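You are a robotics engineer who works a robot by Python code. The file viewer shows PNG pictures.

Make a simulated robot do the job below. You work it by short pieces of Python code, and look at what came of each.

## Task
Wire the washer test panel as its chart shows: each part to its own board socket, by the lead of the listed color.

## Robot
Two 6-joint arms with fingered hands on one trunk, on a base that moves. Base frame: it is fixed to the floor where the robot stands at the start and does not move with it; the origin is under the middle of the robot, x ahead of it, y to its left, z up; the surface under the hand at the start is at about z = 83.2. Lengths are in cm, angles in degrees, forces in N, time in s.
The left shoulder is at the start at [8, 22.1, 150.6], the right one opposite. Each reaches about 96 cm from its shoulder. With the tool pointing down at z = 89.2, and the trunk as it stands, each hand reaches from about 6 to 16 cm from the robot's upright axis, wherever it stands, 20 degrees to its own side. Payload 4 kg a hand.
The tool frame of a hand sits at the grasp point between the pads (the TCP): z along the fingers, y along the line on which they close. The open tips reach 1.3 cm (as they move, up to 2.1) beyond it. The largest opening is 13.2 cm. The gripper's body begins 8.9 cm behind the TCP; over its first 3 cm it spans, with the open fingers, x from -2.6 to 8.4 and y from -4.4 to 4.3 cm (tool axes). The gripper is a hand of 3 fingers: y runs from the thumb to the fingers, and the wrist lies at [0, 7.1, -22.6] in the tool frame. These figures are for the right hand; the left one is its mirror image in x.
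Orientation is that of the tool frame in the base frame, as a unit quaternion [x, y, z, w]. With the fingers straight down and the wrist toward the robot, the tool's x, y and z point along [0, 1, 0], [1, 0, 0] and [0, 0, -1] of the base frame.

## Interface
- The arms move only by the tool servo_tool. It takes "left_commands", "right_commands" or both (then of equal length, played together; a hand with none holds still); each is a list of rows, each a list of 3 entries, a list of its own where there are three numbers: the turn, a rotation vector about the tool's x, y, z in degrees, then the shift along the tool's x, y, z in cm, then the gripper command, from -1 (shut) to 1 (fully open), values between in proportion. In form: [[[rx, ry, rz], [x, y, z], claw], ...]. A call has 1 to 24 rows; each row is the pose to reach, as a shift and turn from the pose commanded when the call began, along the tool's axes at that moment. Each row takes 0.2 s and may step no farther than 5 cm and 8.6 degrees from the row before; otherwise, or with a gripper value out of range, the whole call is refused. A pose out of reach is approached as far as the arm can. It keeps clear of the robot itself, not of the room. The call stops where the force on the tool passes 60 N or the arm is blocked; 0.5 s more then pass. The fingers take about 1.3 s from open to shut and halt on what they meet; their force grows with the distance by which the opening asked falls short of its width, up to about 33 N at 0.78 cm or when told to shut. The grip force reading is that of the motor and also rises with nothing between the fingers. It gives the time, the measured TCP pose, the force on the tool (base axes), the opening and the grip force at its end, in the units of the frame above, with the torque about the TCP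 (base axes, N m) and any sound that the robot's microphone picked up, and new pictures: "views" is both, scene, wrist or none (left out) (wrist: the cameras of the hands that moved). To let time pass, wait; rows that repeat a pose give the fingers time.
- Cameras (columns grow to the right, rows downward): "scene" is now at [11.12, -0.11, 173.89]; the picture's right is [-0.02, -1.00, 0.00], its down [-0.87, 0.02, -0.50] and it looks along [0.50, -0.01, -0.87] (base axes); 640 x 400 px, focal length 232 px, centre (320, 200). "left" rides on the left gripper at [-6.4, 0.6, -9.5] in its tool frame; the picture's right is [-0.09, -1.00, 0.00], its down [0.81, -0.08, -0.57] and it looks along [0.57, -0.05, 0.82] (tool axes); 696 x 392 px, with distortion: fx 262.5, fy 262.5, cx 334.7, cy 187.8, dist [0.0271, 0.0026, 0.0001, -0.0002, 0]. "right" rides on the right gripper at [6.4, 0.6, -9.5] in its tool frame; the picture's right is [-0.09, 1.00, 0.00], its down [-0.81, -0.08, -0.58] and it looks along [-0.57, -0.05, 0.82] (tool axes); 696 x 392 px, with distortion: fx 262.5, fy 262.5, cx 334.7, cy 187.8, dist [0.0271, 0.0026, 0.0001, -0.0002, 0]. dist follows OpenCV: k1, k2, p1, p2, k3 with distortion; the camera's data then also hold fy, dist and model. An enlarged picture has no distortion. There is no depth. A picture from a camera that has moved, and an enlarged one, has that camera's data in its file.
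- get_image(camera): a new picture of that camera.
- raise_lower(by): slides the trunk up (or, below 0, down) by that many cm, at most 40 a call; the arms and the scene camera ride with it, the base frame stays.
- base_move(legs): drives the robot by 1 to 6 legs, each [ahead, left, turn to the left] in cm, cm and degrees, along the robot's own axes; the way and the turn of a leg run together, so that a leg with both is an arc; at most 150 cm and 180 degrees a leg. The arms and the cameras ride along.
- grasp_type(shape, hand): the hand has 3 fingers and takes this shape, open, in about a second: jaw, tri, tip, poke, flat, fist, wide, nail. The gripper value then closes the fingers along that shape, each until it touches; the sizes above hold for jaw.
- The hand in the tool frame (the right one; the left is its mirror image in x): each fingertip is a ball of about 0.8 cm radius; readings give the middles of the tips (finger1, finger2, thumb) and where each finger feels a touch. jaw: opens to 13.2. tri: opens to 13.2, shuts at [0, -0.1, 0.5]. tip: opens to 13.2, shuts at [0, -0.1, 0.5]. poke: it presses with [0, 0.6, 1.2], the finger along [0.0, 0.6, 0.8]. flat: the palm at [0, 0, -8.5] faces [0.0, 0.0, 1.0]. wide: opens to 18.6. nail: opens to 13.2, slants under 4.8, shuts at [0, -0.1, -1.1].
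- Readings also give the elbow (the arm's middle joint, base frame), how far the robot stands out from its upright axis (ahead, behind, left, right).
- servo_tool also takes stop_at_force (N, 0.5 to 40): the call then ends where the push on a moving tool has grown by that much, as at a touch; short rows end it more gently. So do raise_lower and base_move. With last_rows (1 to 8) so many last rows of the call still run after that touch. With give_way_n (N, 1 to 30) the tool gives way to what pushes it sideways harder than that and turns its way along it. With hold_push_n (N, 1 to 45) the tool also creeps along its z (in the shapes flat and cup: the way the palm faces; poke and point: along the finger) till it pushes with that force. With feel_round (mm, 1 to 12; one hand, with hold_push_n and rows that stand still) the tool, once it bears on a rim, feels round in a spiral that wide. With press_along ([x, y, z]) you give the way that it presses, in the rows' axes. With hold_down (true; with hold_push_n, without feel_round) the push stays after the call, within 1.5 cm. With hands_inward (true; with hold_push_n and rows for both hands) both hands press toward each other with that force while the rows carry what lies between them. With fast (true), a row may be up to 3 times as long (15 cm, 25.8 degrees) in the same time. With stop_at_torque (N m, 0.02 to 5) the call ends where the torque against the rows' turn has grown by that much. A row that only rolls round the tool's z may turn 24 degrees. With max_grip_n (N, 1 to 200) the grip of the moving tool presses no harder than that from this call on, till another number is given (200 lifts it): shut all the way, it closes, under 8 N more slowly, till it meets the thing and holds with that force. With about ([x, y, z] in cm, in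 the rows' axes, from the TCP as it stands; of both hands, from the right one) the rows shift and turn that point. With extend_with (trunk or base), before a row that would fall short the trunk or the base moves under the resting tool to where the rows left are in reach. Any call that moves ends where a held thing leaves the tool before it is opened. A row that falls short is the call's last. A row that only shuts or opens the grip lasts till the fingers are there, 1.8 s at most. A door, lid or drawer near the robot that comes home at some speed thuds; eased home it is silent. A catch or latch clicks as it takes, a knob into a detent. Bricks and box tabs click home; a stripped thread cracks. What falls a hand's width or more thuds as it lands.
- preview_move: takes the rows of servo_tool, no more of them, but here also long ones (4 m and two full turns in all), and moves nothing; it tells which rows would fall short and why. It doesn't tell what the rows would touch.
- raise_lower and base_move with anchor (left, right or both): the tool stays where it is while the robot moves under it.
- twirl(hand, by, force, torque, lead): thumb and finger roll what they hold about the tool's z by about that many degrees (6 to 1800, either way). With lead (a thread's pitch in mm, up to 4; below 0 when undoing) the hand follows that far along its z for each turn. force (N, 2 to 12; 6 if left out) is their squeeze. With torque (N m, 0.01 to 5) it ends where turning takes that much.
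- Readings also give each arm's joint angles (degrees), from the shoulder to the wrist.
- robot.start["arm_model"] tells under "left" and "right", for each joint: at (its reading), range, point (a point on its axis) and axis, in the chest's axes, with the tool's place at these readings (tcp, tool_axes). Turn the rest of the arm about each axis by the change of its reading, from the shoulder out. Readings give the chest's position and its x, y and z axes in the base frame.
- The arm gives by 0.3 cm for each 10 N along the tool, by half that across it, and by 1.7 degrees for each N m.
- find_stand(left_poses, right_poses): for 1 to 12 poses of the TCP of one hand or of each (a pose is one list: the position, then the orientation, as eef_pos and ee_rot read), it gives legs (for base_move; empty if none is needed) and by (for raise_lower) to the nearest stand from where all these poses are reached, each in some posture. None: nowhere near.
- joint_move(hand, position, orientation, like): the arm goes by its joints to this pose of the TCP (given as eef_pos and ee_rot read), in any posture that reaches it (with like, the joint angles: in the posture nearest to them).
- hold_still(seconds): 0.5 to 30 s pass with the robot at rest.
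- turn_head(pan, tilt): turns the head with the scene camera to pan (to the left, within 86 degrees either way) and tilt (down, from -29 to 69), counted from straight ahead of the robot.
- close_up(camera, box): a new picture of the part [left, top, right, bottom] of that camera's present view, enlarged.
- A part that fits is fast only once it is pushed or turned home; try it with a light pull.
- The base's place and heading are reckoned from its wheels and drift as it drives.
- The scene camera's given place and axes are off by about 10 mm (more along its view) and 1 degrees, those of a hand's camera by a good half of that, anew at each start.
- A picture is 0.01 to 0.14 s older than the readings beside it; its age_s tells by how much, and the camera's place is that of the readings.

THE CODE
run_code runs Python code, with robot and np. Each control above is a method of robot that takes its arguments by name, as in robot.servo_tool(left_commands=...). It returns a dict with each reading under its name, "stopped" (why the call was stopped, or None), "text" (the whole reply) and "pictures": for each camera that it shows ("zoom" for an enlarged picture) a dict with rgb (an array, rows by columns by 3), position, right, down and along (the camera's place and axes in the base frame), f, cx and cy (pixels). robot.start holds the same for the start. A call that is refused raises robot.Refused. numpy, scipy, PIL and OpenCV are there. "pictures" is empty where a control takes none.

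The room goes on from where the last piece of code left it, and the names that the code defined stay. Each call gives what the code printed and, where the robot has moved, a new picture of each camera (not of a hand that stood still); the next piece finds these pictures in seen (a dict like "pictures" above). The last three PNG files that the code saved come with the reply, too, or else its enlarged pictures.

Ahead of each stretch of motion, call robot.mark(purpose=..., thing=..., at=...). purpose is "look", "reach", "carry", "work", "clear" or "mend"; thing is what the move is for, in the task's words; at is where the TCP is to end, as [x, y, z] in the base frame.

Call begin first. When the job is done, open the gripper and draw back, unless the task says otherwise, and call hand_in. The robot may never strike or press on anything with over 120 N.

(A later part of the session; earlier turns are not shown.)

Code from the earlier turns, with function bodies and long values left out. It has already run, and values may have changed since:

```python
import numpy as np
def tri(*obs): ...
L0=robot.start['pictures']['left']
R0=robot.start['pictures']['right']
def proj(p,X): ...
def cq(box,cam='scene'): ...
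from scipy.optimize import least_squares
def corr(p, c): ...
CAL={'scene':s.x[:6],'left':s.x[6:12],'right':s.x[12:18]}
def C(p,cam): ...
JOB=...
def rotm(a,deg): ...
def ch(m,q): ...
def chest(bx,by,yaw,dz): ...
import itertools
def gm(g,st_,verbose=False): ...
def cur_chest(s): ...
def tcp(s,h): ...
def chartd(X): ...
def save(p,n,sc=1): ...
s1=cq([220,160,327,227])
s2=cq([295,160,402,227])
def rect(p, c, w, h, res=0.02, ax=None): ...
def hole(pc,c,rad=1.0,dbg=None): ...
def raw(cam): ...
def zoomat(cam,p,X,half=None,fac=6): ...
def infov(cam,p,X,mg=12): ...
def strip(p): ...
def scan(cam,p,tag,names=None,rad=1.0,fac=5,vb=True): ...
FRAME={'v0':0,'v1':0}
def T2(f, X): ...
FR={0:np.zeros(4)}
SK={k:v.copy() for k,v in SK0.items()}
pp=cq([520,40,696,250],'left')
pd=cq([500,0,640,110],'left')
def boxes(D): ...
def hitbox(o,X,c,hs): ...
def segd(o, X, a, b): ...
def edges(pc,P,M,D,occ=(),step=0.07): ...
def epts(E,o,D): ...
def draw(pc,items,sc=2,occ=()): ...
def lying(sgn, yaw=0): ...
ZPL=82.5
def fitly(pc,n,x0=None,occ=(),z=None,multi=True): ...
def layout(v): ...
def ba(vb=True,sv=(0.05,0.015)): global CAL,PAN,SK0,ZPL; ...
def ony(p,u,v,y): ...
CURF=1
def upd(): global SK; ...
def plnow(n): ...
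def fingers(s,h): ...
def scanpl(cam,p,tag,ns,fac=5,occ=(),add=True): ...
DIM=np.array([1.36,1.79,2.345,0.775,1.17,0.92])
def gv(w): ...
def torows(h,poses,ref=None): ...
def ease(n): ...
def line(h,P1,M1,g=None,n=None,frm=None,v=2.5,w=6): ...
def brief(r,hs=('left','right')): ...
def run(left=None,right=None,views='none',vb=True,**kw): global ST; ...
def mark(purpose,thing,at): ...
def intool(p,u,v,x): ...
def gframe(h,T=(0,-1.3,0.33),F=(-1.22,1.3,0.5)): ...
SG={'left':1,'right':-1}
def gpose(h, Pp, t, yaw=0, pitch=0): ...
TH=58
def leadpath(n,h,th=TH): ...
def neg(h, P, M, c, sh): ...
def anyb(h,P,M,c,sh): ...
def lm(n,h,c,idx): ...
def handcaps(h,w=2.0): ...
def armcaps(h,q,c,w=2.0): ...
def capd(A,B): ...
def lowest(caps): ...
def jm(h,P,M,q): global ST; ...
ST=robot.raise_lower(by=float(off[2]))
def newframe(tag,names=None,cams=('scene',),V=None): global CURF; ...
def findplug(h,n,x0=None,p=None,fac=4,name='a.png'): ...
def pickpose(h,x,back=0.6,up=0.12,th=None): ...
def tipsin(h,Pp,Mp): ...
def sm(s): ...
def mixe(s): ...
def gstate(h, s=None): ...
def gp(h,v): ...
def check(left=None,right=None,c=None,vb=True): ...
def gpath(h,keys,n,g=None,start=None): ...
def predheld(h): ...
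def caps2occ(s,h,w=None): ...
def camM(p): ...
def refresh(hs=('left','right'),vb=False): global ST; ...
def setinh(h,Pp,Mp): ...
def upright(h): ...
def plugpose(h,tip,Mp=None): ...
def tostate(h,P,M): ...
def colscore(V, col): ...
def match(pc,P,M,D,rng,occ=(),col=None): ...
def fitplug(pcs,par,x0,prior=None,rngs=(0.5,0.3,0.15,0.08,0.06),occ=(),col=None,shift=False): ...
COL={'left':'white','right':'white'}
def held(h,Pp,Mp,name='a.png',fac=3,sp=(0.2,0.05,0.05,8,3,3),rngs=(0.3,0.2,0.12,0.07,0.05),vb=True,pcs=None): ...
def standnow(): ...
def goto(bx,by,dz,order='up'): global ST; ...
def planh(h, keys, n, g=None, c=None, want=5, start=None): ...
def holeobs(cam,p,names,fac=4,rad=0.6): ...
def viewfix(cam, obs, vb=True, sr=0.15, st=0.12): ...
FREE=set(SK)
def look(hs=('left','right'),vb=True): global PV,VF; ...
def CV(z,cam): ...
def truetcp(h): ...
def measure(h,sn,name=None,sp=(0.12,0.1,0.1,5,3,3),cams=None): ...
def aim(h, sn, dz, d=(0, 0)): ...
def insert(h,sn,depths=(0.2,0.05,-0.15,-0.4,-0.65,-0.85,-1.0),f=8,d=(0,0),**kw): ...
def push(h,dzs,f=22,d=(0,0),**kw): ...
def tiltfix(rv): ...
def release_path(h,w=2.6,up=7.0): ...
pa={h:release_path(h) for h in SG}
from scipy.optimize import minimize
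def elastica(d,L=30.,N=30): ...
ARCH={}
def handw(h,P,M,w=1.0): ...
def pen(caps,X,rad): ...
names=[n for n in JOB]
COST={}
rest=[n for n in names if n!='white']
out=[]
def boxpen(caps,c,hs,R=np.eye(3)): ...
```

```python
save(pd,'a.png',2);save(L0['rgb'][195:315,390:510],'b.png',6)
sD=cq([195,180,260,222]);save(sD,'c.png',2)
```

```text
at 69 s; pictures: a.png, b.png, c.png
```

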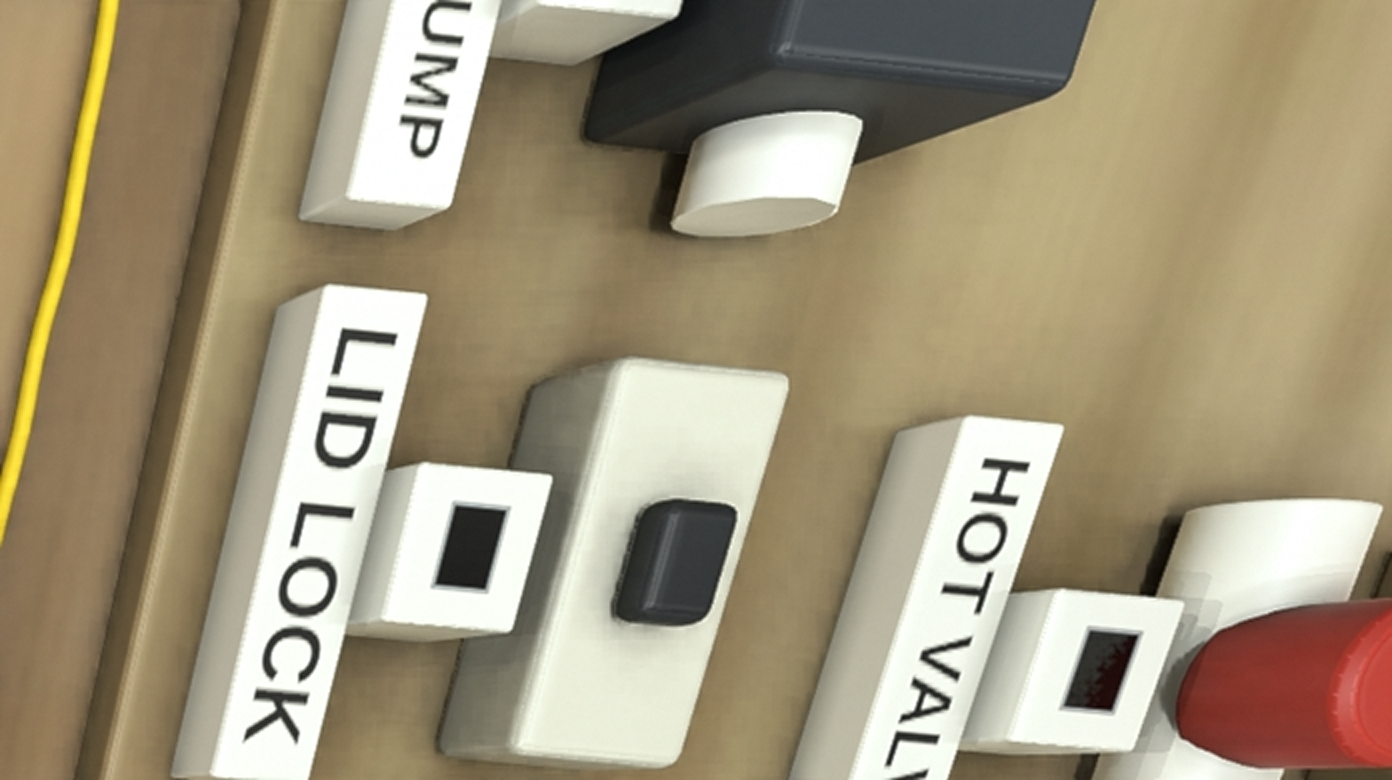

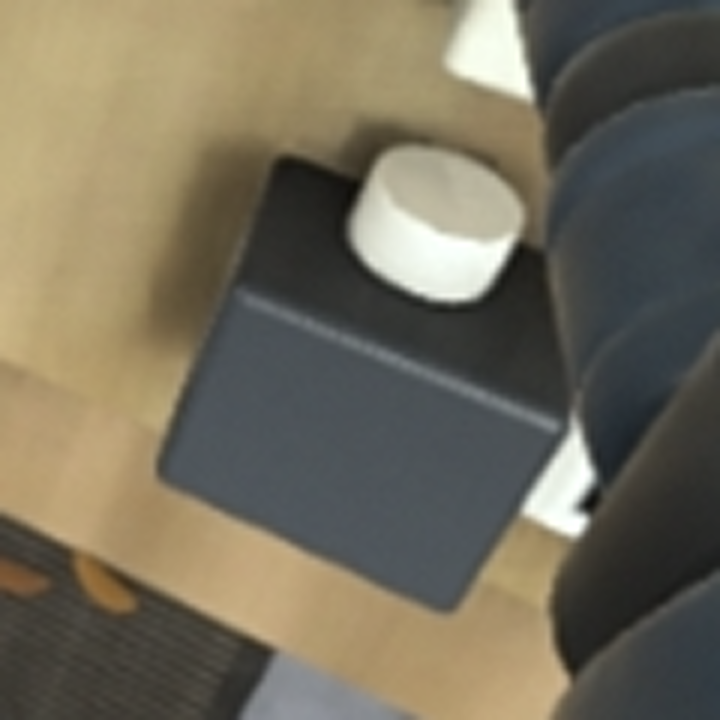

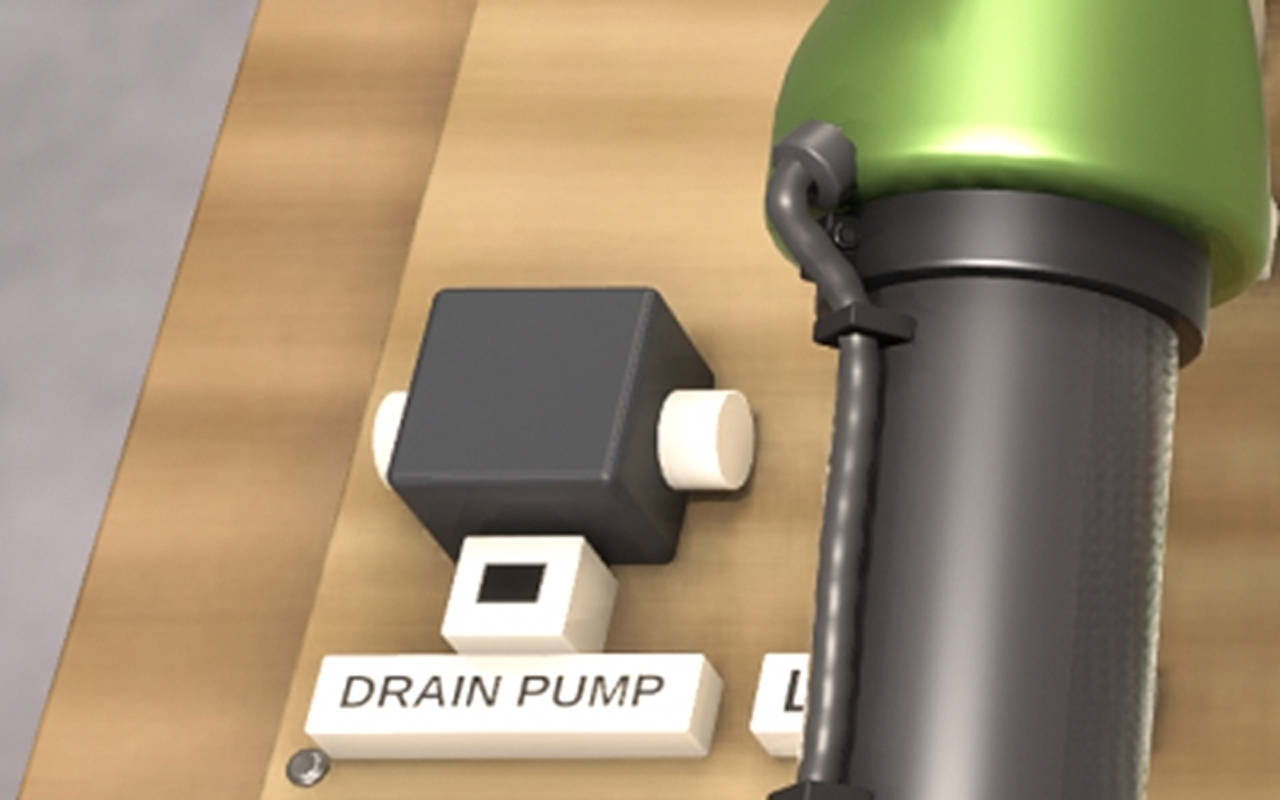

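```python
f=FR[CURF];sh=np.array([f[0],f[1],0])
sd_=C(sD,'scene');sd_['position']=sd_['position']-sh
print('front-right top',tri((C(pd,'left'),390,28.5),(sd_,305,239),(C(L0,'left'),390+562/6,195+428/6)))
print('back-right top',tri((C(pd,'left'),535,43),(sd_,328,144.5),(C(L0,'left'),390+238/6,195+292/6)))
print('front-right bottom',tri((C(pd,'left'),292,69),(sd_,337,281)))
print('socket',SK0['DRAIN'])
a=C(s1,'scene');b=C(pp,'left')
print('hot',tri((a,301,79),(b,627.5,104.5)),'cold',tri((a,414.5,78),(b,575,241.5)),SK0['HOT'])
print('label top',tri((C(pd,'left'),174,100),(sd_,348,363)),tri((C(pd,'left'),225,104),(sd_,353,327)))
T=tri((C(s2,'scene'),308,82),(C(R0,'right'),469,32));print('shifter',T)
```

```text
front-right top (array([63.18, 33.37, 87.17]), [0.02, 0.02, 0.01])
back-right top (array([67.86, 33.33, 87.25]), [0.04, 0.02, 0.03])
front-right bottom (array([63.23, 33.39, 83.3 ]), [0.01, 0.01])
socket [61.5  35.71 85.52]
hot (array([77.55, 25.37, 86.81]), [0.07, 0.07]) cold (array([77.43, 16.25, 86.99]), [0.03, 0.03]) [73.5  25.21 85.52]
label top (array([58.89, 31.83, 83.92]), [0.01, 0.01]) (array([60.27, 31.65, 84.61]), [0.01, 0.01])
shifter (array([ 76.52, -10.64,  87.34]), [0.11, 0.11])
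at 69 s; pictures: none, as the robot has not moved
```

```python
DONE=['white']
def archclear(h,path,off=np.zeros(3)):
    f=FR[CURF];best=(-9,)
    for i,(P,M,g) in enumerate(path):
        caps=handw(h,P+off,M,max(1,(g+1)*6.6))
        for n in DONE:
            p=pen(caps,ARCH[n]+[f[0],f[1],0],0.15);best=max(best,(round(float(p[0]),1),p[1],n,i))
    return best
def oth(h): return 'left' if h=='right' else 'right'
def pname(n,h): return n+('L' if h=='left' else 'R')
def prepick(h,x): return np.array([x[0],x[1]-SG[h]*2.8,87.3,TH,x[2],0])
def plan_transit(n,A,stand,nrows=18):
    B=oth(A);off=np.array(stand)-standnow();xa=plnow(pname(n,A));xb=plnow(pname(n,B))
    fin={A:prepick(A,xa),B:np.array([xb[0]+1.5,xb[1]+SG[B]*7,90,15,-SG[B]*4,0])};pa={}
    for h in SG:
        g0=gstate(h);g1=fin[h]-np.r_[off,0,0,0];mid=g0+(g1-g0)*0.35;mid[2]=g0[2]+(g1[2]-g0[2])*0.6;mid[3]=g0[3]+(g1[3]-g0[3])*0.25
        mid[1]=SG[h]*max(SG[h]*mid[1],SG[h]*g0[1]+2)
        pa[h]=planh(h,[(0.33,mid),(1,g1)],nrows,gv(2.6));print(h,'arch',archclear(h,pa[h]))
    c_=check(pa['left'],pa['right']);print(c_)
    cP=chest(stand[0],stand[1],0,stand[2])
    for h in SG: print(h,'pick margin',round(neg(h,*pickpose(h,plnow(pname(n,h))),cP,1)[0],1))
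    return pa,c_
def do_transit(n,A,stand,pa):
    global COL
    COL={'left':n,'right':n}
    mark('reach',n+' lead',pa[A][-1][0]);r=run(pa['left'],pa['right'])
    if r['stopped']: return False
    mark('reach',n+' lead',gp(A,prepick(A,plnow(pname(n,A))))[0]);goto(*stand,order='down')
    return True
FREE-={'J5','BUZ'}
stand=(0,-12.8,-23)
pa,c_=plan_transit('black','right',stand)
```

```text
left arch (-3.9, 't1', 'white', 0)
right arch (-3.3, 't1', 'white', 0)
margins {'left': (9.1, 5, [3.0, 12.0, 0.0, 107.0, 32.0, -84.0, 163.0]), 'right': (7.3, 6, [-9.0, 7.0, 0.0, 115.0, 15.0, -87.0, 165.0])} 
 arms (7.5, 'hand', 'wrist', 17) low {'left': (92.0, 'u1', 0), 'right': (91.7, 'u1', 0)} step [1.8 5.9]
(7.3, 7.5, np.True_)
left pick margin 8.9
right pick margin 9.3
at 69 s; pictures: none, as the robot has not moved
```

```python
NV=[5]
def reloc():
    NV[0]+=1;tag='v%d'%NV[0];V={'scene':raw('scene')}
    global CURF
    k=max(FR)+1;FR[k]=FR[CURF].copy();CURF=k;FRAME[tag]=k;upd()
    ob=holeobs('scene',V['scene'],[n for n in SK if n in FREE],rad=1.0)
    if len(ob)>=2:
        def res(f): return np.r_[np.concatenate([(proj(corr(p,CAL['scene']),T2(np.r_[f,0],SK0[n]))-uv)*0.05/0.02 for n,p,uv,_ in ob]),(f-FR[k][:3])/[.5,.5,.2]]
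        s=least_squares(res,FR[k][:3],loss='soft_l1');FR[k]=np.r_[s.x,0]
    upd();print('frame',FR[k],len(ob));refresh()
def fitly(pc,n,x0=None,occ=(),z=None,multi=True):
    sg=1 if n[-1]=='L' else -1;z=ZPL if z is None else z;best=None
    par=lambda x:(np.array([x[0],x[1],z]),lying(sg,x[2]),DIM)
    for d in [(0,0),(0,.5),(0,-.5),(.45,0),(-.45,0),(0,1),(0,-1)]:
        x,q=fitplug([pc],par,np.array(x0,float)+[*d,0],prior=lambda x:(x-x0)/[1,1,8],rngs=(0.45,0.25,0.12,0.07),occ=occ,col=n[:-1])
        if best is None or q[1]*q[0]>best[1][1]*best[1][0]: best=(x,q)
        if q[1]>0.8 and q[0]>90: break
    return best[0],best[1],par(best[0])
if do_transit('black','right',stand,pa):
    reloc();xa,q=findplug('right','blackR')
```

```text
t 73.0 stopped None
  left [ 54.38  16.8  107.44] F [-0.5, -0.4, -0.1] T [0.0, -0.02, -0.01] w 2.62 gf 0.0 q [-2.5, 7.1, 0.0, 130.6, 4.2, -105.0, 152.0]
  right [ 53.03 -19.77 104.71] F [-0.4, -0.1, 0.4] T [0.01, -0.01, 0.0] w 2.65 gf 0.0 q [-38.7, 9.5, 0.0, 106.4, -49.7, -101.8, 159.3]
  > left joints allow a turn about the tool's z of: [20.0, -20.0]
  > right joints allow a turn about the tool's z of: [10.0, -30.0]
  err left [-0.06 -0.26  0.02] [-0.25 -0.1   0.2 ]
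  err right [ 0.14  0.1  -0.16] [0.35 0.24 0.28]
t 77.6 stopped None
  left [48.38 10.3  90.54] F [-0.2, 1.6, -0.8] T [-0.02, 0.01, 0.0] w 2.62 gf 0.0 q [-2.4, 7.3, 0.0, 130.6, 4.2, -105.1, 151.9]
  right [ 47.1  -26.32  87.84] F [-0.9, -0.9, 1.0] T [-0.01, -0.01, 0.02] w 2.65 gf 0.1 q [-38.8, 9.5, 0.0, 106.3, -50.1, -101.8, 159.3]
stand [  0.02 -12.91 -22.93] -0.10313229174076934
frame [ 0.12 -0.22 -0.2   0.  ] 8
blackR [ 46.36 -29.27  -0.04] shift [ 0.07 -0.16  0.13] (98, 0.97, 0.0021)
at 78 s; pictures: scene, right, left, a.png
```

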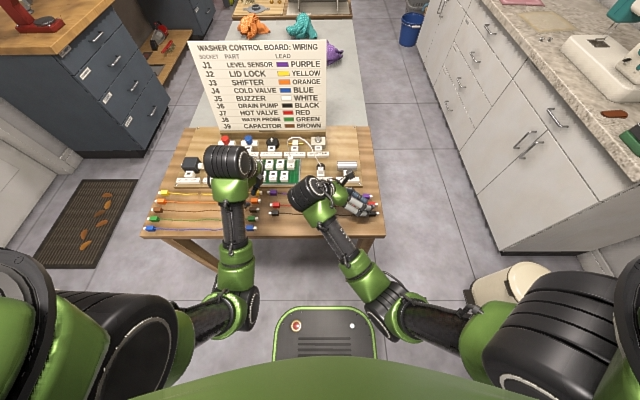

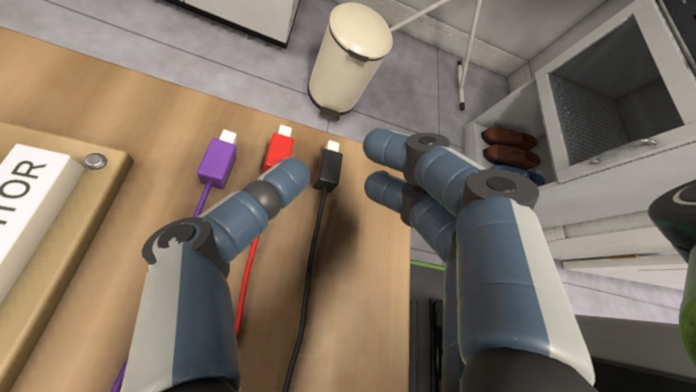

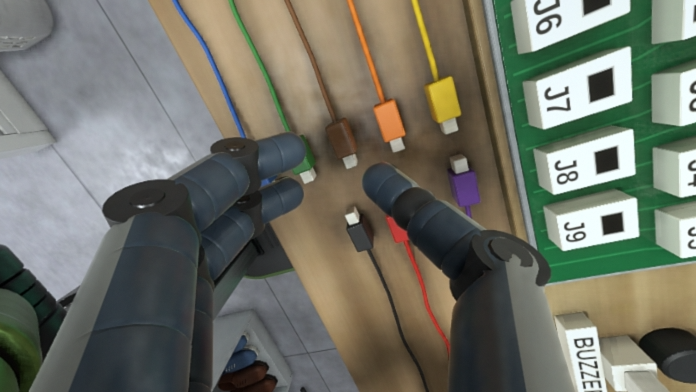

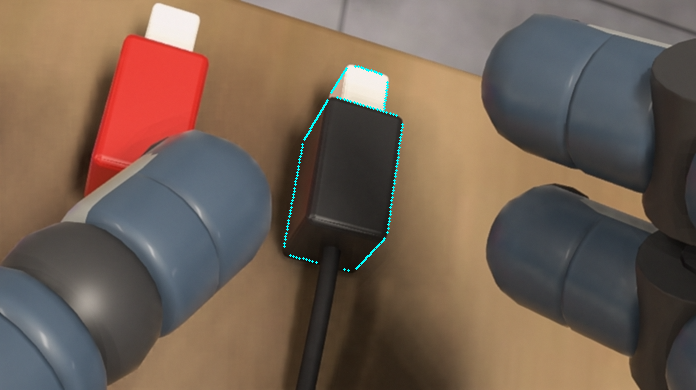

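```python
def approach(h,n,x,back=0.75,dx=-0.12,up=0.36,w=1.7):
    P1,M1=pickpose(h,x,back,up);P1=P1+rotm([0,0,1],x[2])@np.array([dx,0,0]);Pm=P1+[0,-SG[h]*1.0,1.2]
    path=line(h,Pm,M1,gv(w),n=2)+line(h,P1,M1,gv(w),n=3,frm=(Pm,M1))
    c_=check(**{h:path},vb=False)
    if c_[0]<1.5 or c_[1]<1.5 or not c_[2]: print('check failed',c_);check(**{h:path});return None
    mark('reach',n+' lead',P1);r=run(**{h:path});refresh([h])
    x2,q=findplug(h,pname(n,h),x,fac=3,name='b.png')
    tp=tipsin(h,np.r_[x2[:2],ZPL],lying(SG[h],x2[2]));print(tp)
    return x2,q
def close(h,n,x,back=0.75,dx=-0.05,up=0.24,f=16):
    P1,M1=pickpose(h,x,back,up);P1=P1+[dx,0,0];P,M=tcp(ST,h);print('corr',P1-P)
    mark('reach',n+' lead',P1)
    r=run(**{h:[(P1,M1,gv(1.5)),(P1,M1,-1)]},max_grip_n=f);refresh([h])
    Pp,Mp,q=held(h,np.r_[x[:2],ZPL],lying(SG[h],x[2]),name='c.png');setinh(h,Pp,Mp)
    print(tipsin(h,Pp,Mp));return r
x2,q=approach('right','black',xa)
if q[1]>0.75 and q[0]>50 and np.linalg.norm((x2-xa)[:2])<0.5: close('right','black',x2)
```

```text
t 79.0 stopped None
  right [ 46.33 -28.5   83.85] F [1.0, 0.2, 1.9] T [-0.03, -0.05, -0.01] w 1.71 gf 0.1 q [-36.9, 5.2, 0.0, 104.9, -48.8, -96.7, 162.7]
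  > right_touch: [-, -, [-0.58, -1.78, 1.38]]
  > right joints allow a turn about the tool's z of: [10.0, -40.0]
  err right [-0.19 -0.02 -0.18] [ 0.01 -0.14  0.1 ]
blackR [ 46.21 -29.12   0.66] shift [-0.15  0.16  0.7 ] (117, 0.88, 0.0026)
[[-0.87  2.18  0.71]
 [-1.9   0.28 -0.55]
 [ 1.58 -0.01 -0.59]]
corr [0.16 0.18 0.05]
t 80.1 stopped None
  right [ 46.5  -28.38  83.87] F [0.4, 0.8, 0.9] T [-0.03, -0.01, 0.01] w 1.32 gf 11.1 q [-37.1, 5.2, 0.0, 104.7, -48.8, -96.4, 162.5]
  > right_touch: [[0.68, 0.3, 1.1], [-0.87, 0.87, 0.46], [-0.27, -0.45, 0.32]]
  > right joints allow a turn about the tool's z of: [10.0, -40.0]
  err right [ 0.07 -0.06 -0.04] [ 0.02 -0.08  0.02]
held right [-0.21 -0.   -0.02  9.14  2.4  -0.54] (21, 0.9, 0.0066) sd [0.03 0.05 0.03 3.64 2.28 1.73]
[[ 0.41  1.95 -0.05]
 [-1.29  0.15 -0.7 ]
 [ 1.47  0.28 -0.76]]
at 80 s; pictures: scene, right, b.png, c.png
```

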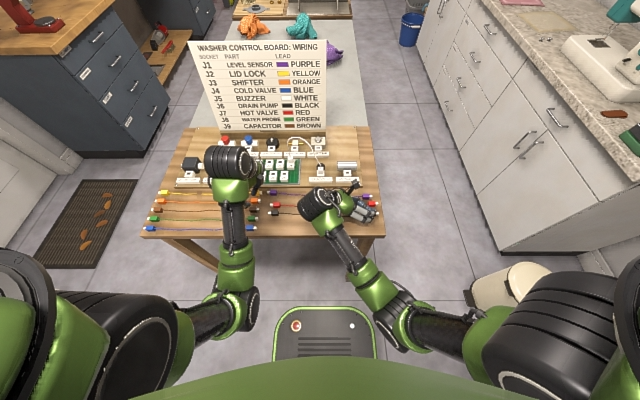

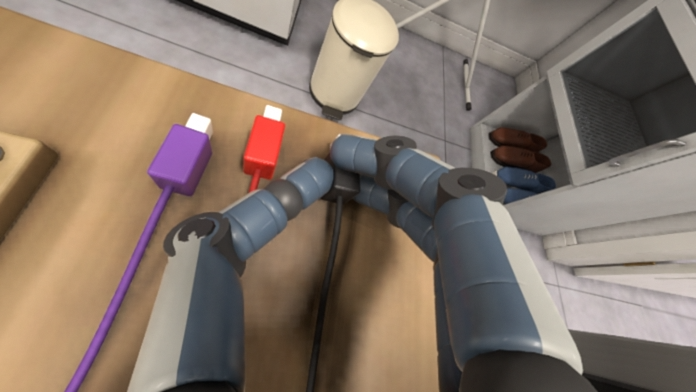

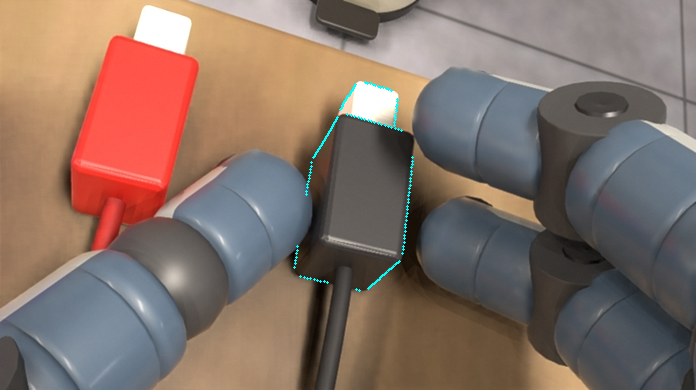

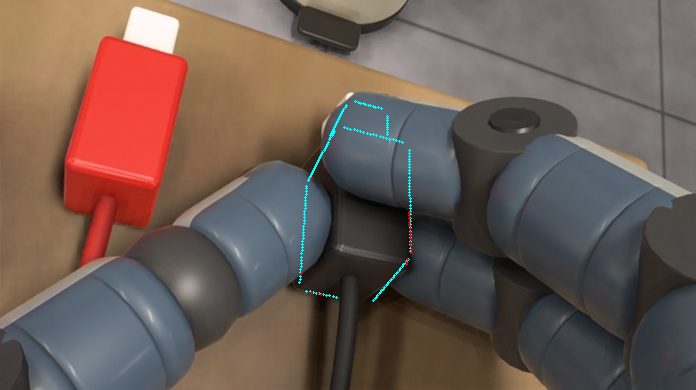

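```python
def swap(n,A,xb=None,dxA=2.0,dyA=2.8,run_=True):
    B=oth(A);g0=gstate(A);xb=plnow(pname(n,B)) if xb is None else xb;gb=gstate(B);pb=prepick(B,xb)
    pa={A:planh(A,[(0.18,g0+[-0.2,-SG[A]*0.7,1.8,-8,0,0]),(0.95,[g0[0]+dxA,g0[1]-SG[A]*dyA,87.6,-12,-SG[A]*6,0])],15),
        B:planh(B,[(0.4,gb+(pb-gb)*0.22),(1,pb)],15)}
    c_=check(pa['left'],pa['right']);print(c_)
    if c_[0]<2 or c_[1]<2.5 or not c_[2] or not run_: return None
    mark('carry',n+' lead',pa[A][-1][0]);r=run(pa['left'],pa['right']);refresh()
    return findplug(B,pname(n,B),xb)
setinh('right',np.r_[x2[:2],ZPL]+[-0.15,0,0],lying(-1,x2[2]))
xb,q=swap('black','right')
Pp,Mp,q2=held('right',*predheld('right'),name='b.png');setinh('right',Pp,Mp);print(tipsin('right',Pp,Mp))
```

```text
margins {'left': (10.6, 0, [-3.0, 7.0, 0.0, 129.0, 3.0, -104.0, 152.0]), 'right': (6.3, 13, [-1.0, 6.0, 0.0, 124.0, 29.0, -95.0, 166.0])} 
 arms (4.3, 'wrist', 'hand', 14) low {'left': (86.2, 't1', 14), 'right': (82.8, 'l1', 0)} step [1.  7.3]
(6.3, 4.3, np.True_)
t 83.8 stopped None
  left [46.62  0.24 87.97] F [-0.2, -0.2, -0.1] T [0.0, 0.01, -0.01] w 2.62 gf 0.0 q [-38.9, 9.4, 0.0, 106.5, -50.7, -102.3, 159.8]
  right [ 48.56 -26.28  87.96] F [-0.4, -0.2, 0.9] T [0.01, 0.0, -0.01] w 1.01 gf 12.9 q [-1.1, 5.2, 0.0, 125.3, 28.7, -95.4, 166.2]
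  > right_touch: [[0.75, 0.16, 1.12], [-0.9, 0.9, 0.34], [-0.29, -0.46, 0.26]]
  > left joints allow a turn about the tool's z of: [30.0, -10.0]
  > right joints allow a turn about the tool's z of: [0.0, -50.0]
  err left [-0.06 -0.16 -0.01] [ 0.11 -0.23 -0.1 ]
  err right [-0.02 -0.01  0.08] [ 0.03  0.33 -0.16]
blackL [46.82  3.47  0.31] shift [ 0.42  0.22 -0.04] (109, 0.93, 0.0029)
held right [-0.01 -0.02 -0.04  5.3   2.28  1.49] (31, 0.84, 0.007) sd [0.02 0.05 0.03 2.94 2.02 2.06]
[[ 0.61  1.79  0.05]
 [-1.33  0.21 -0.66]
 [ 1.27  0.31 -0.62]]
at 84 s; pictures: scene, right, left, a.png, b.png
```

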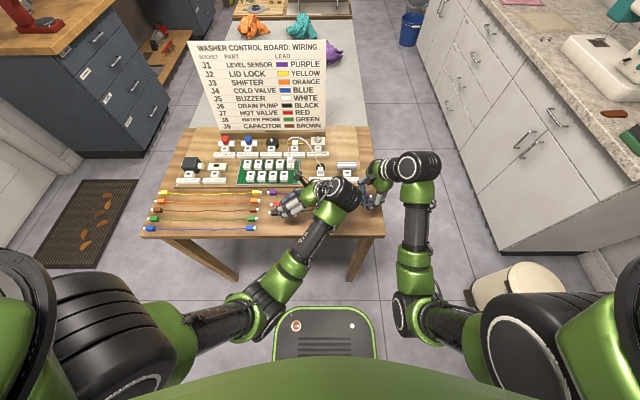

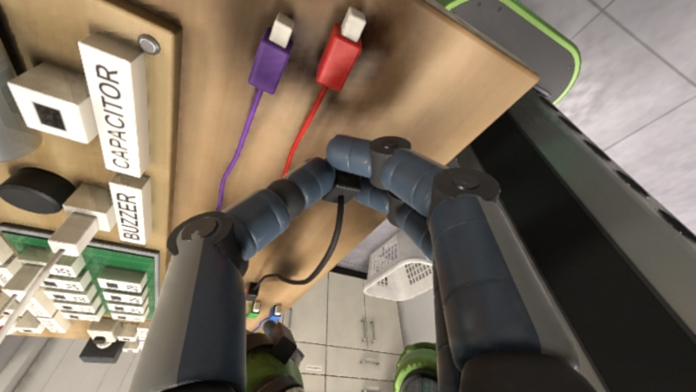

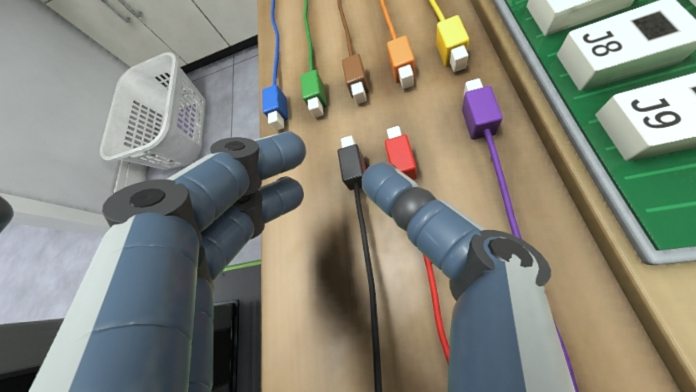

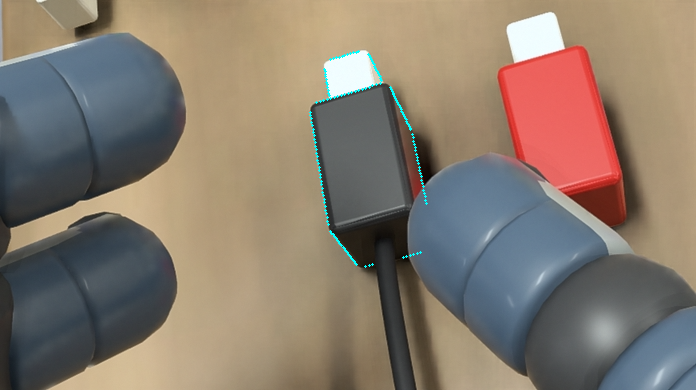

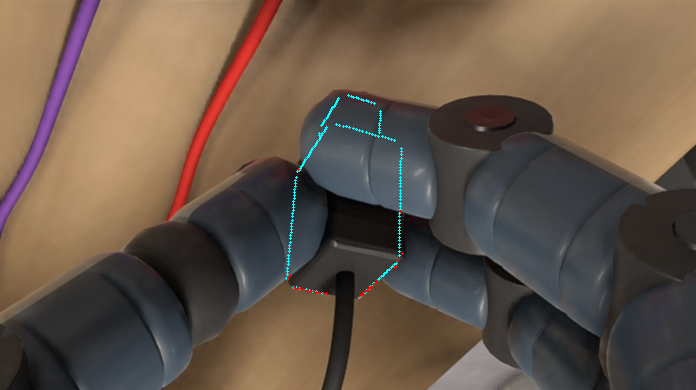

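```python
x2,q=approach('left','black',xb,back=1.1,dx=-0.15,up=0.34)
xr,_=findplug('left','redL',name='a.png')
```

```text
t 86.2 stopped None
  left [46.9   2.35 83.9 ] F [-0.5, 0.1, 0.7] T [-0.01, -0.01, 0.0] w 1.73 gf 0.1 q [-36.2, 6.2, 0.0, 103.7, -48.5, -97.0, 162.6]
  > right_touch: [[0.73, 0.22, 1.05], [-0.87, 0.84, 0.39], [-0.29, -0.28, 0.24]]
  > left joints allow a turn about the tool's z of: [40.0, -10.0]
  err left [-0.06  0.03 -0.11] [-0.28  0.32 -0.06]
blackL [46.69  3.35  0.19] shift [-0.13 -0.12 -0.12] (116, 0.87, 0.0051)
[[-0.77 -2.19  0.21]
 [-1.87 -0.35 -0.94]
 [ 1.73 -0.07 -0.97]]
redL [50.4   3.21 -0.84] shift [ 0.6  -0.03 -0.86] (163, 0.85, 0.0081)
at 86 s; pictures: scene, left, b.png, a.png
```

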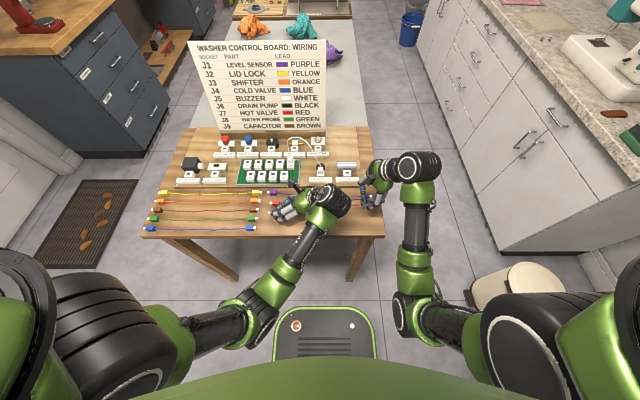

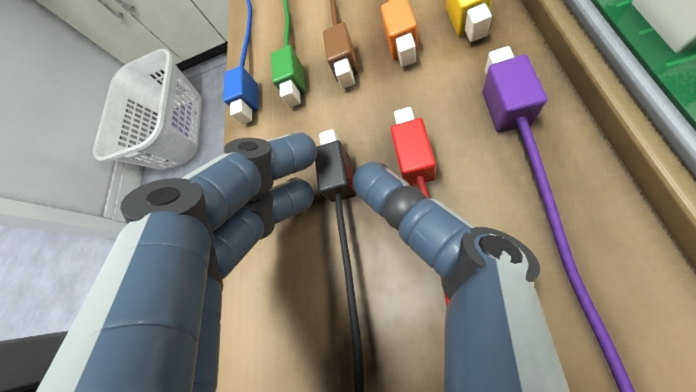

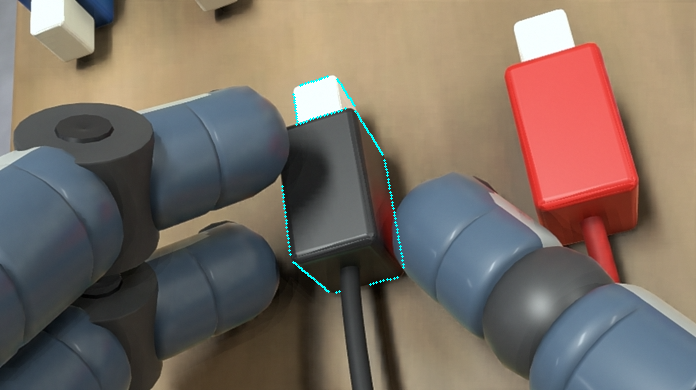

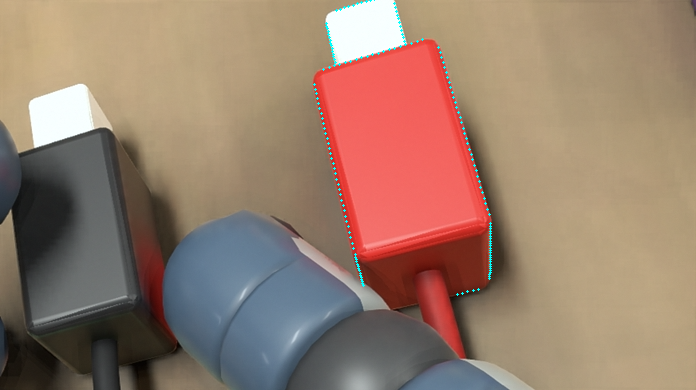

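```python
r=close('left','black',x2,back=1.1,up=0.22,dx=0.0)
```

```text
corr [ 0.11 -0.07 -0.01]
t 87.8 stopped None
  left [46.93  2.32 83.92] F [-0.4, 1.0, 1.7] T [0.05, 0.02, -0.03] w 0.44 gf 11.2 q [-36.3, 6.2, 0.0, 103.8, -48.8, -96.8, 162.9]
  > left_touch: [[-0.75, 0.13, 1.28], [0.9, 0.87, 0.53], [0.33, -0.35, 0.38]]
  > right_touch: [[0.75, 0.14, 1.06], [-0.83, 0.9, 0.45], [-0.29, -0.3, 0.31]]
  > left joints allow a turn about the tool's z of: [40.0, -10.0]
  err left [-0.04  0.12  0.03] [-0.12 -0.15 -0.02]
held left [-0.03 -0.01  0.    4.53  0.53  0.59] (21, 0.81, 0.0083) sd [0.08 0.05 0.04 2.85 1.93 2.77]
[[ 0.5  -1.82  0.22]
 [-1.52 -0.35 -0.86]
 [ 1.2  -0.48 -0.91]]
at 88 s; pictures: scene, left, c.png
```

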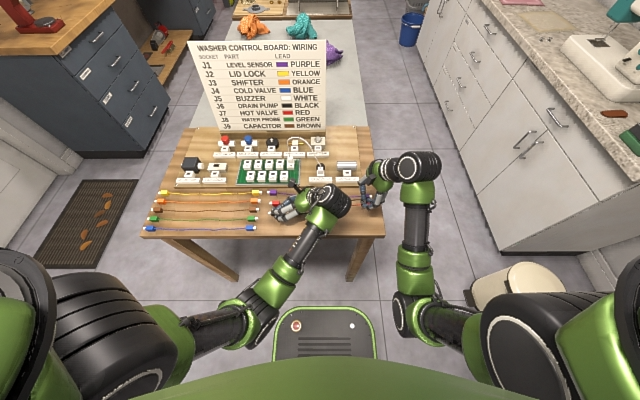

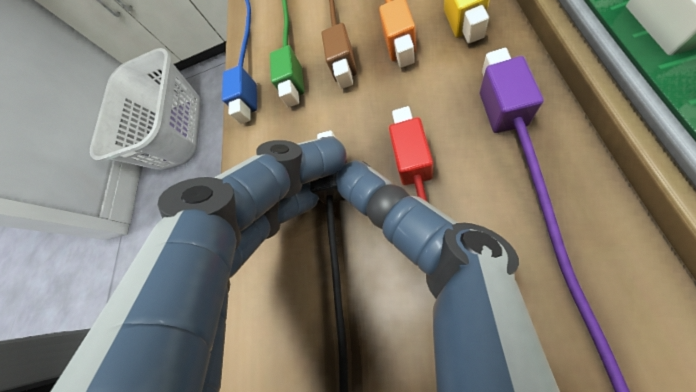

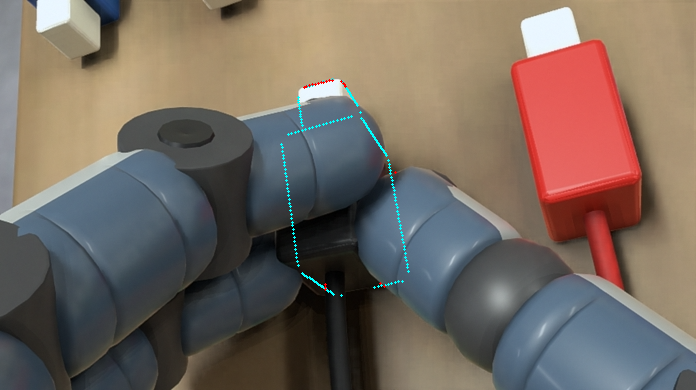

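```python
def carry(n,stand,hover=1.3,nrows=18,doit=True):
    d=np.array(stand)-standnow()
    if doit:
        mark('carry',n+' lead',tcp(ST,'left')[0]+d);goto(*stand)
        for h in SG:
            if ST[h+'_gripper_force']<3: print('LOST?',h);return False
    reloc();pa={}
    for h,sn in zip(('left','right'),JOB[n][:2]):
        Pp,Mp,q=held(h,*predheld(h),name=None,sp=(0.12,0.05,0.05,4,2,3));setinh(h,Pp,Mp)
        tg_=tostate(h,*plugpose(h,SK[sn]+[0,0,hover]));g0=gstate(h);print(h,g0,tg_)
        mid=g0+(tg_-g0)*0.65;mid[2]=max(mid[2],96);mid[1]+=SG[h]*1.0
        pa[h]=planh(h,[(0.62,mid),(1,tg_)],nrows);print(h,'arch',archclear(h,pa[h]))
    c_=check(pa['left'],pa['right']);print(c_)
    return pa,c_
def hoverrun(n,pa,c_):
    if c_[0]<2 or c_[1]<2 or not c_[2]: print('not run');return False
    mark('carry',n+' lead',pa['left'][-1][0]);r=run(pa['left'],pa['right'])
    if r['stopped']: return False
    look()
    for h,sn in zip(('left','right'),JOB[n][:2]): measure(h,sn,sp=(0.2,0.15,0.15,8,5,5))
    return True
out=carry('black',(5,24.5,-7))
if out: hoverrun('black',*out)
```

```text
t 93.4 stopped None
  left [52.18 38.92 99.74] F [1.0, 0.1, 0.3] T [-0.02, -0.03, 0.0] w 0.48 gf 10.8 q [-36.2, 6.2, 0.0, 103.8, -48.7, -96.7, 162.8]
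  right [ 53.67  10.29 103.77] F [0.8, 0.3, 0.8] T [-0.02, 0.01, 0.02] w 0.87 gf 15.7 q [-1.0, 5.3, 0.0, 125.1, 28.9, -95.3, 166.2]
  > left_touch: [[-0.7, 0.07, 1.11], [0.9, 0.89, 0.41], [0.26, -0.28, 0.43]]
  > right_touch: [[0.7, 0.16, 1.09], [-0.89, 0.89, 0.39], [-0.36, -0.32, 0.29]]
stand [ 5.11 23.65 -7.12] -0.17761634752764668
frame [ 0.16 -0.14 -0.1   0.  ] 3
held left [-0.25  0.01  0.01 -7.52  0.01 -0.26] (31, 0.9, 0.0058) sd [0.02 0.05 0.02 1.34 0.82 1.62]
left [51.77 39.07 98.99 57.92  0.26 -0.08] [ 61.94  35.9   89.87 -29.13   0.34   0.6 ]
left arch (-9.0, '', 'white', 17)
held right [-0.04  0.   -0.01  0.63  1.32  2.52] (40, 0.82, 0.0031) sd [0.02 0.04 0.03 1.61 1.25 1.28]
right [ 53.32  10.86 103.56 -12.29   5.74   0.24] [ 61.61  12.99  89.51 -26.05   3.7    3.65]
right arch (-1.3, 'cam', 'white', 17)
margins {'left': (7.5, 8, [-12.0, 7.0, 0.0, 113.0, -1.0, -87.0, 164.0]), 'right': (6.2, 0, [-1.0, 6.0, 0.0, 123.0, 30.0, -94.0, 166.0])} 
 arms (7.0, 'wrist', 'hand', 0) low {'left': (87.9, 'u1', 17), 'right': (87.7, 'u1', 17)} step [1.2 5.7]
(6.2, 7.0, np.True_)
t 97.5 stopped None
  left [62.24 36.48 90.01] F [0.5, -0.8, -0.2] T [0.02, -0.03, 0.03] w 0.46 gf 7.5 q [6.3, 8.4, 0.0, 91.1, 46.8, -68.6, 153.5]
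  right [61.99 12.26 89.73] F [-0.5, -0.5, 0.0] T [0.03, -0.01, -0.02] w 0.8 gf 15.6 q [2.4, 11.2, 0.0, 88.7, 43.0, -71.8, 154.8]
  > left_touch: [-, [0.89, 0.87, 0.33], [0.26, -0.41, 0.43]]
  > right_touch: [[0.66, 0.05, 1.09], [-0.92, 0.89, 0.39], [-0.33, -0.39, 0.29]]
  > left joints allow a turn about the tool's z of: [90.0, -10.0]
  > right joints allow a turn about the tool's z of: [10.0, -80.0]
  err left [ 0.02 -0.1   0.06] [-0.01 -0.19 -0.37]
  err right [ 0.05 -0.07  0.12] [-0.11  0.11  0.22]
left fix [-0.03  0.03  0.02  0.04  0.05 -0.02] [('HOT', [-0.12, 0.2])] n 1 res 0.1
right fix [-0.09 -0.09  0.02 -0.03  0.1   0.03] [('J1', [-0.02, -0.21]), ('J2', [-0.01, -0.14]), ('J6', [0.03, -0.2]), ('J7', [0.03, -0.16]), ('HOT', [-0.11, -0.31]), ('COLD', [-0.09, -0.21])] n 6 res 1.3
scene fix [-0.   -0.01 -0.02  0.01 -0.    0.01] [('J8', [0.0, 0.0]), ('J9', [0.0, -0.01]), ('HOT', [0.01, -0.01]), ('COLD', [0.01, -0.01]), ('LID', [-0.0, 0.0]), ('CAP', [-0.02, -0.01])] n 6 res 0.2
held left [ 0.04 -0.19 -0.01 -3.24 -1.1  -0.74] (226, 0.65, 0.0131) sd [0.01 0.01 0.01 0.54 0.42 0.59]
   left DRAIN tip err [ 0.01 -0.21  1.45] rot [-3.26  1.    0.52] pts [37, 83, 106]
held right [ 0.04  0.04 -0.03  0.92  0.27  4.45] (266, 0.62, 0.0127) sd [0.01 0.01 0.01 0.46 0.44 0.51]
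   right J6 tip err [0.05 0.05 1.57] rot [ 0.74 -0.23 -4.29] pts [28, 136, 102]
at 97 s; pictures: scene, right, left, a.png, b.png
```

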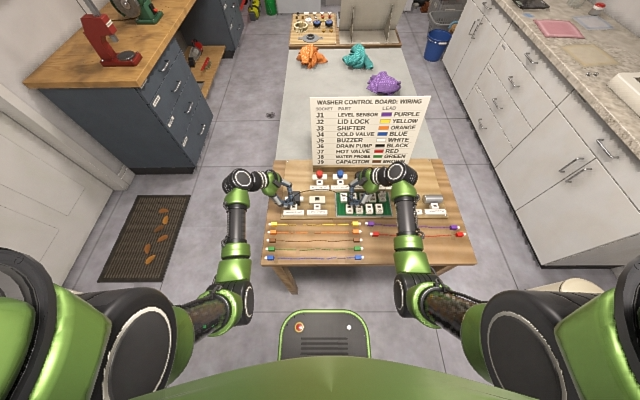

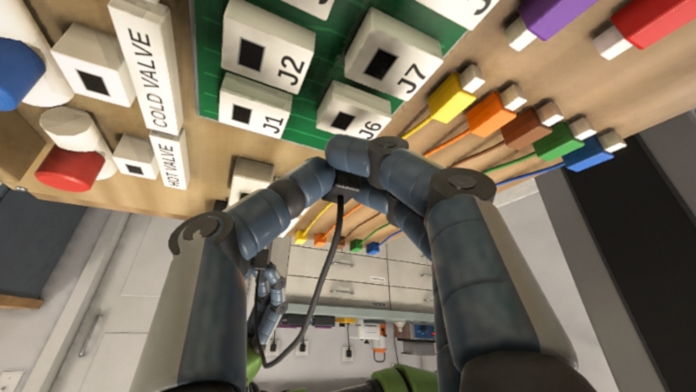

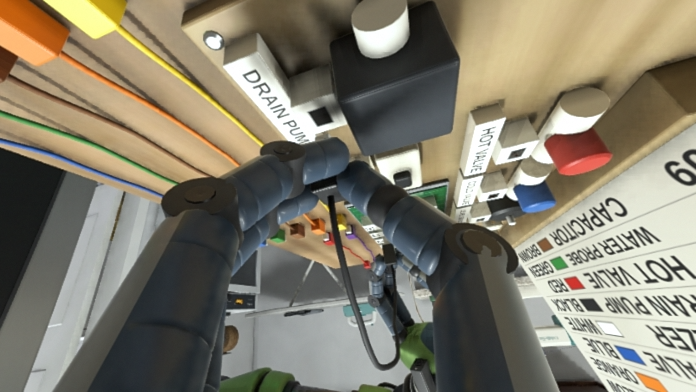

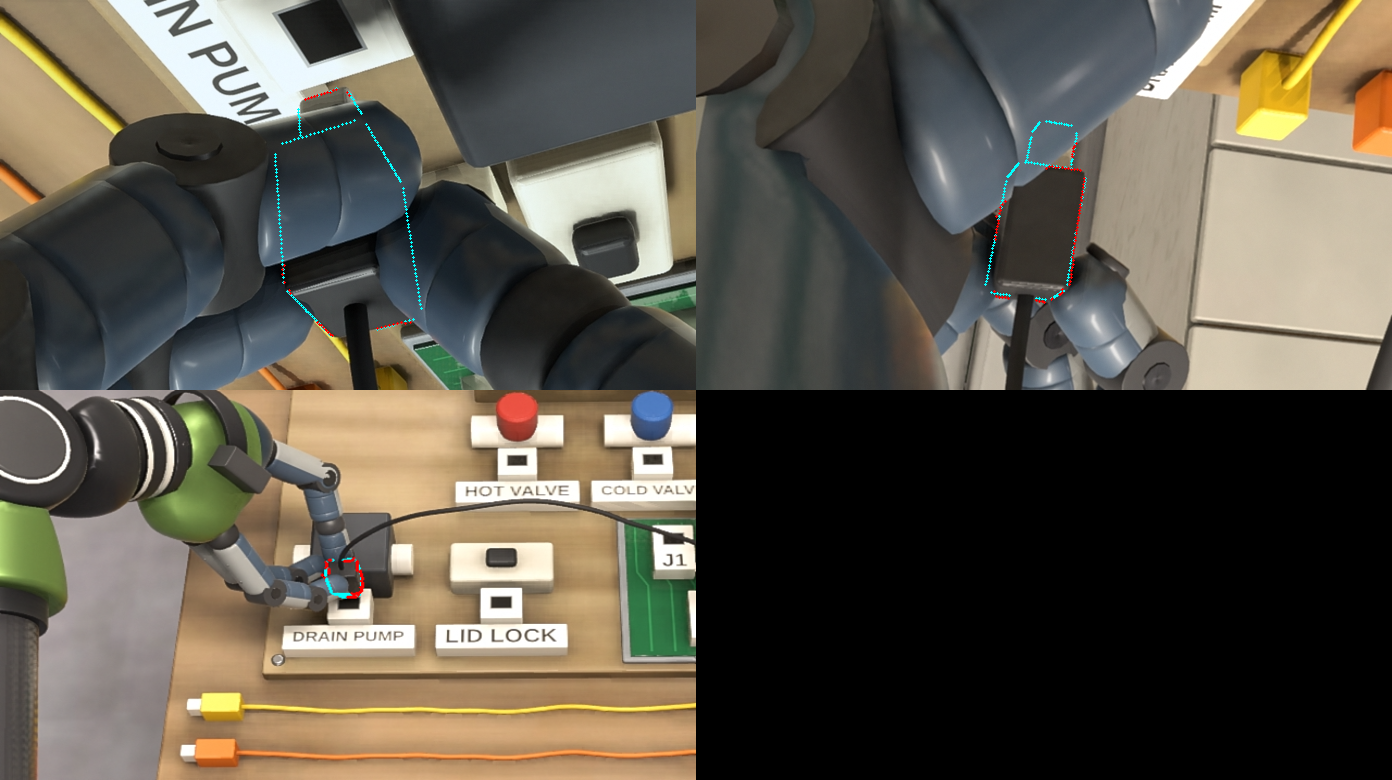

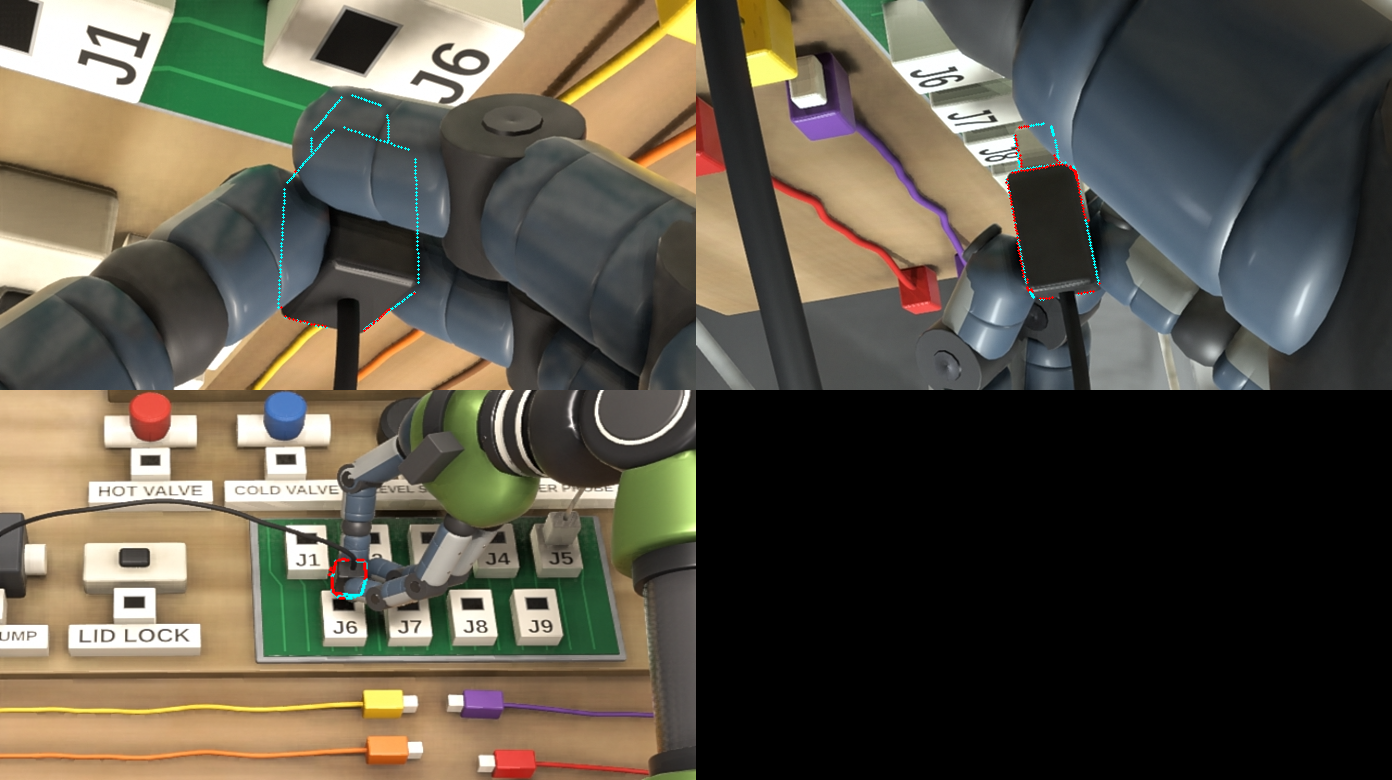

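```python
z=zoomat('left',PV['left'],SK['DRAIN'],fac=3);zc_=C(z,'left');im,X=rect(zc_,SK['DRAIN'],3.6,3.2)
ims=[im]
for cam,n in(('scene','J1'),('scene','DRAIN'),('right','J6'),('scene','J7')):
    z=zoomat(cam,PV[cam],SK[n],fac=6 if cam=='scene' else 3);ims.append(rect(C(z,cam),SK[n],3.6,3.2)[0]);print(hole(C(z,cam),SK[n],0.6))
save(np.concatenate(ims,1),'a.png',1.5);print(hole(zc_,SK['DRAIN'],0.6),FREE)
```

```text
None
None
(array([61.39, 12.88, 85.52]), np.float64(1.3800000000000001), np.float64(1.06), np.float64(0.9010117582718075))
None
None {'WATER', 'LID', 'J3', 'LEVEL', 'CAP', 'J7', 'HOT', 'J1', 'J8', 'J4', 'COLD', 'SHIFTER', 'J9', 'DRAIN', 'J2', 'J6'}
at 97 s; pictures: a.png
```

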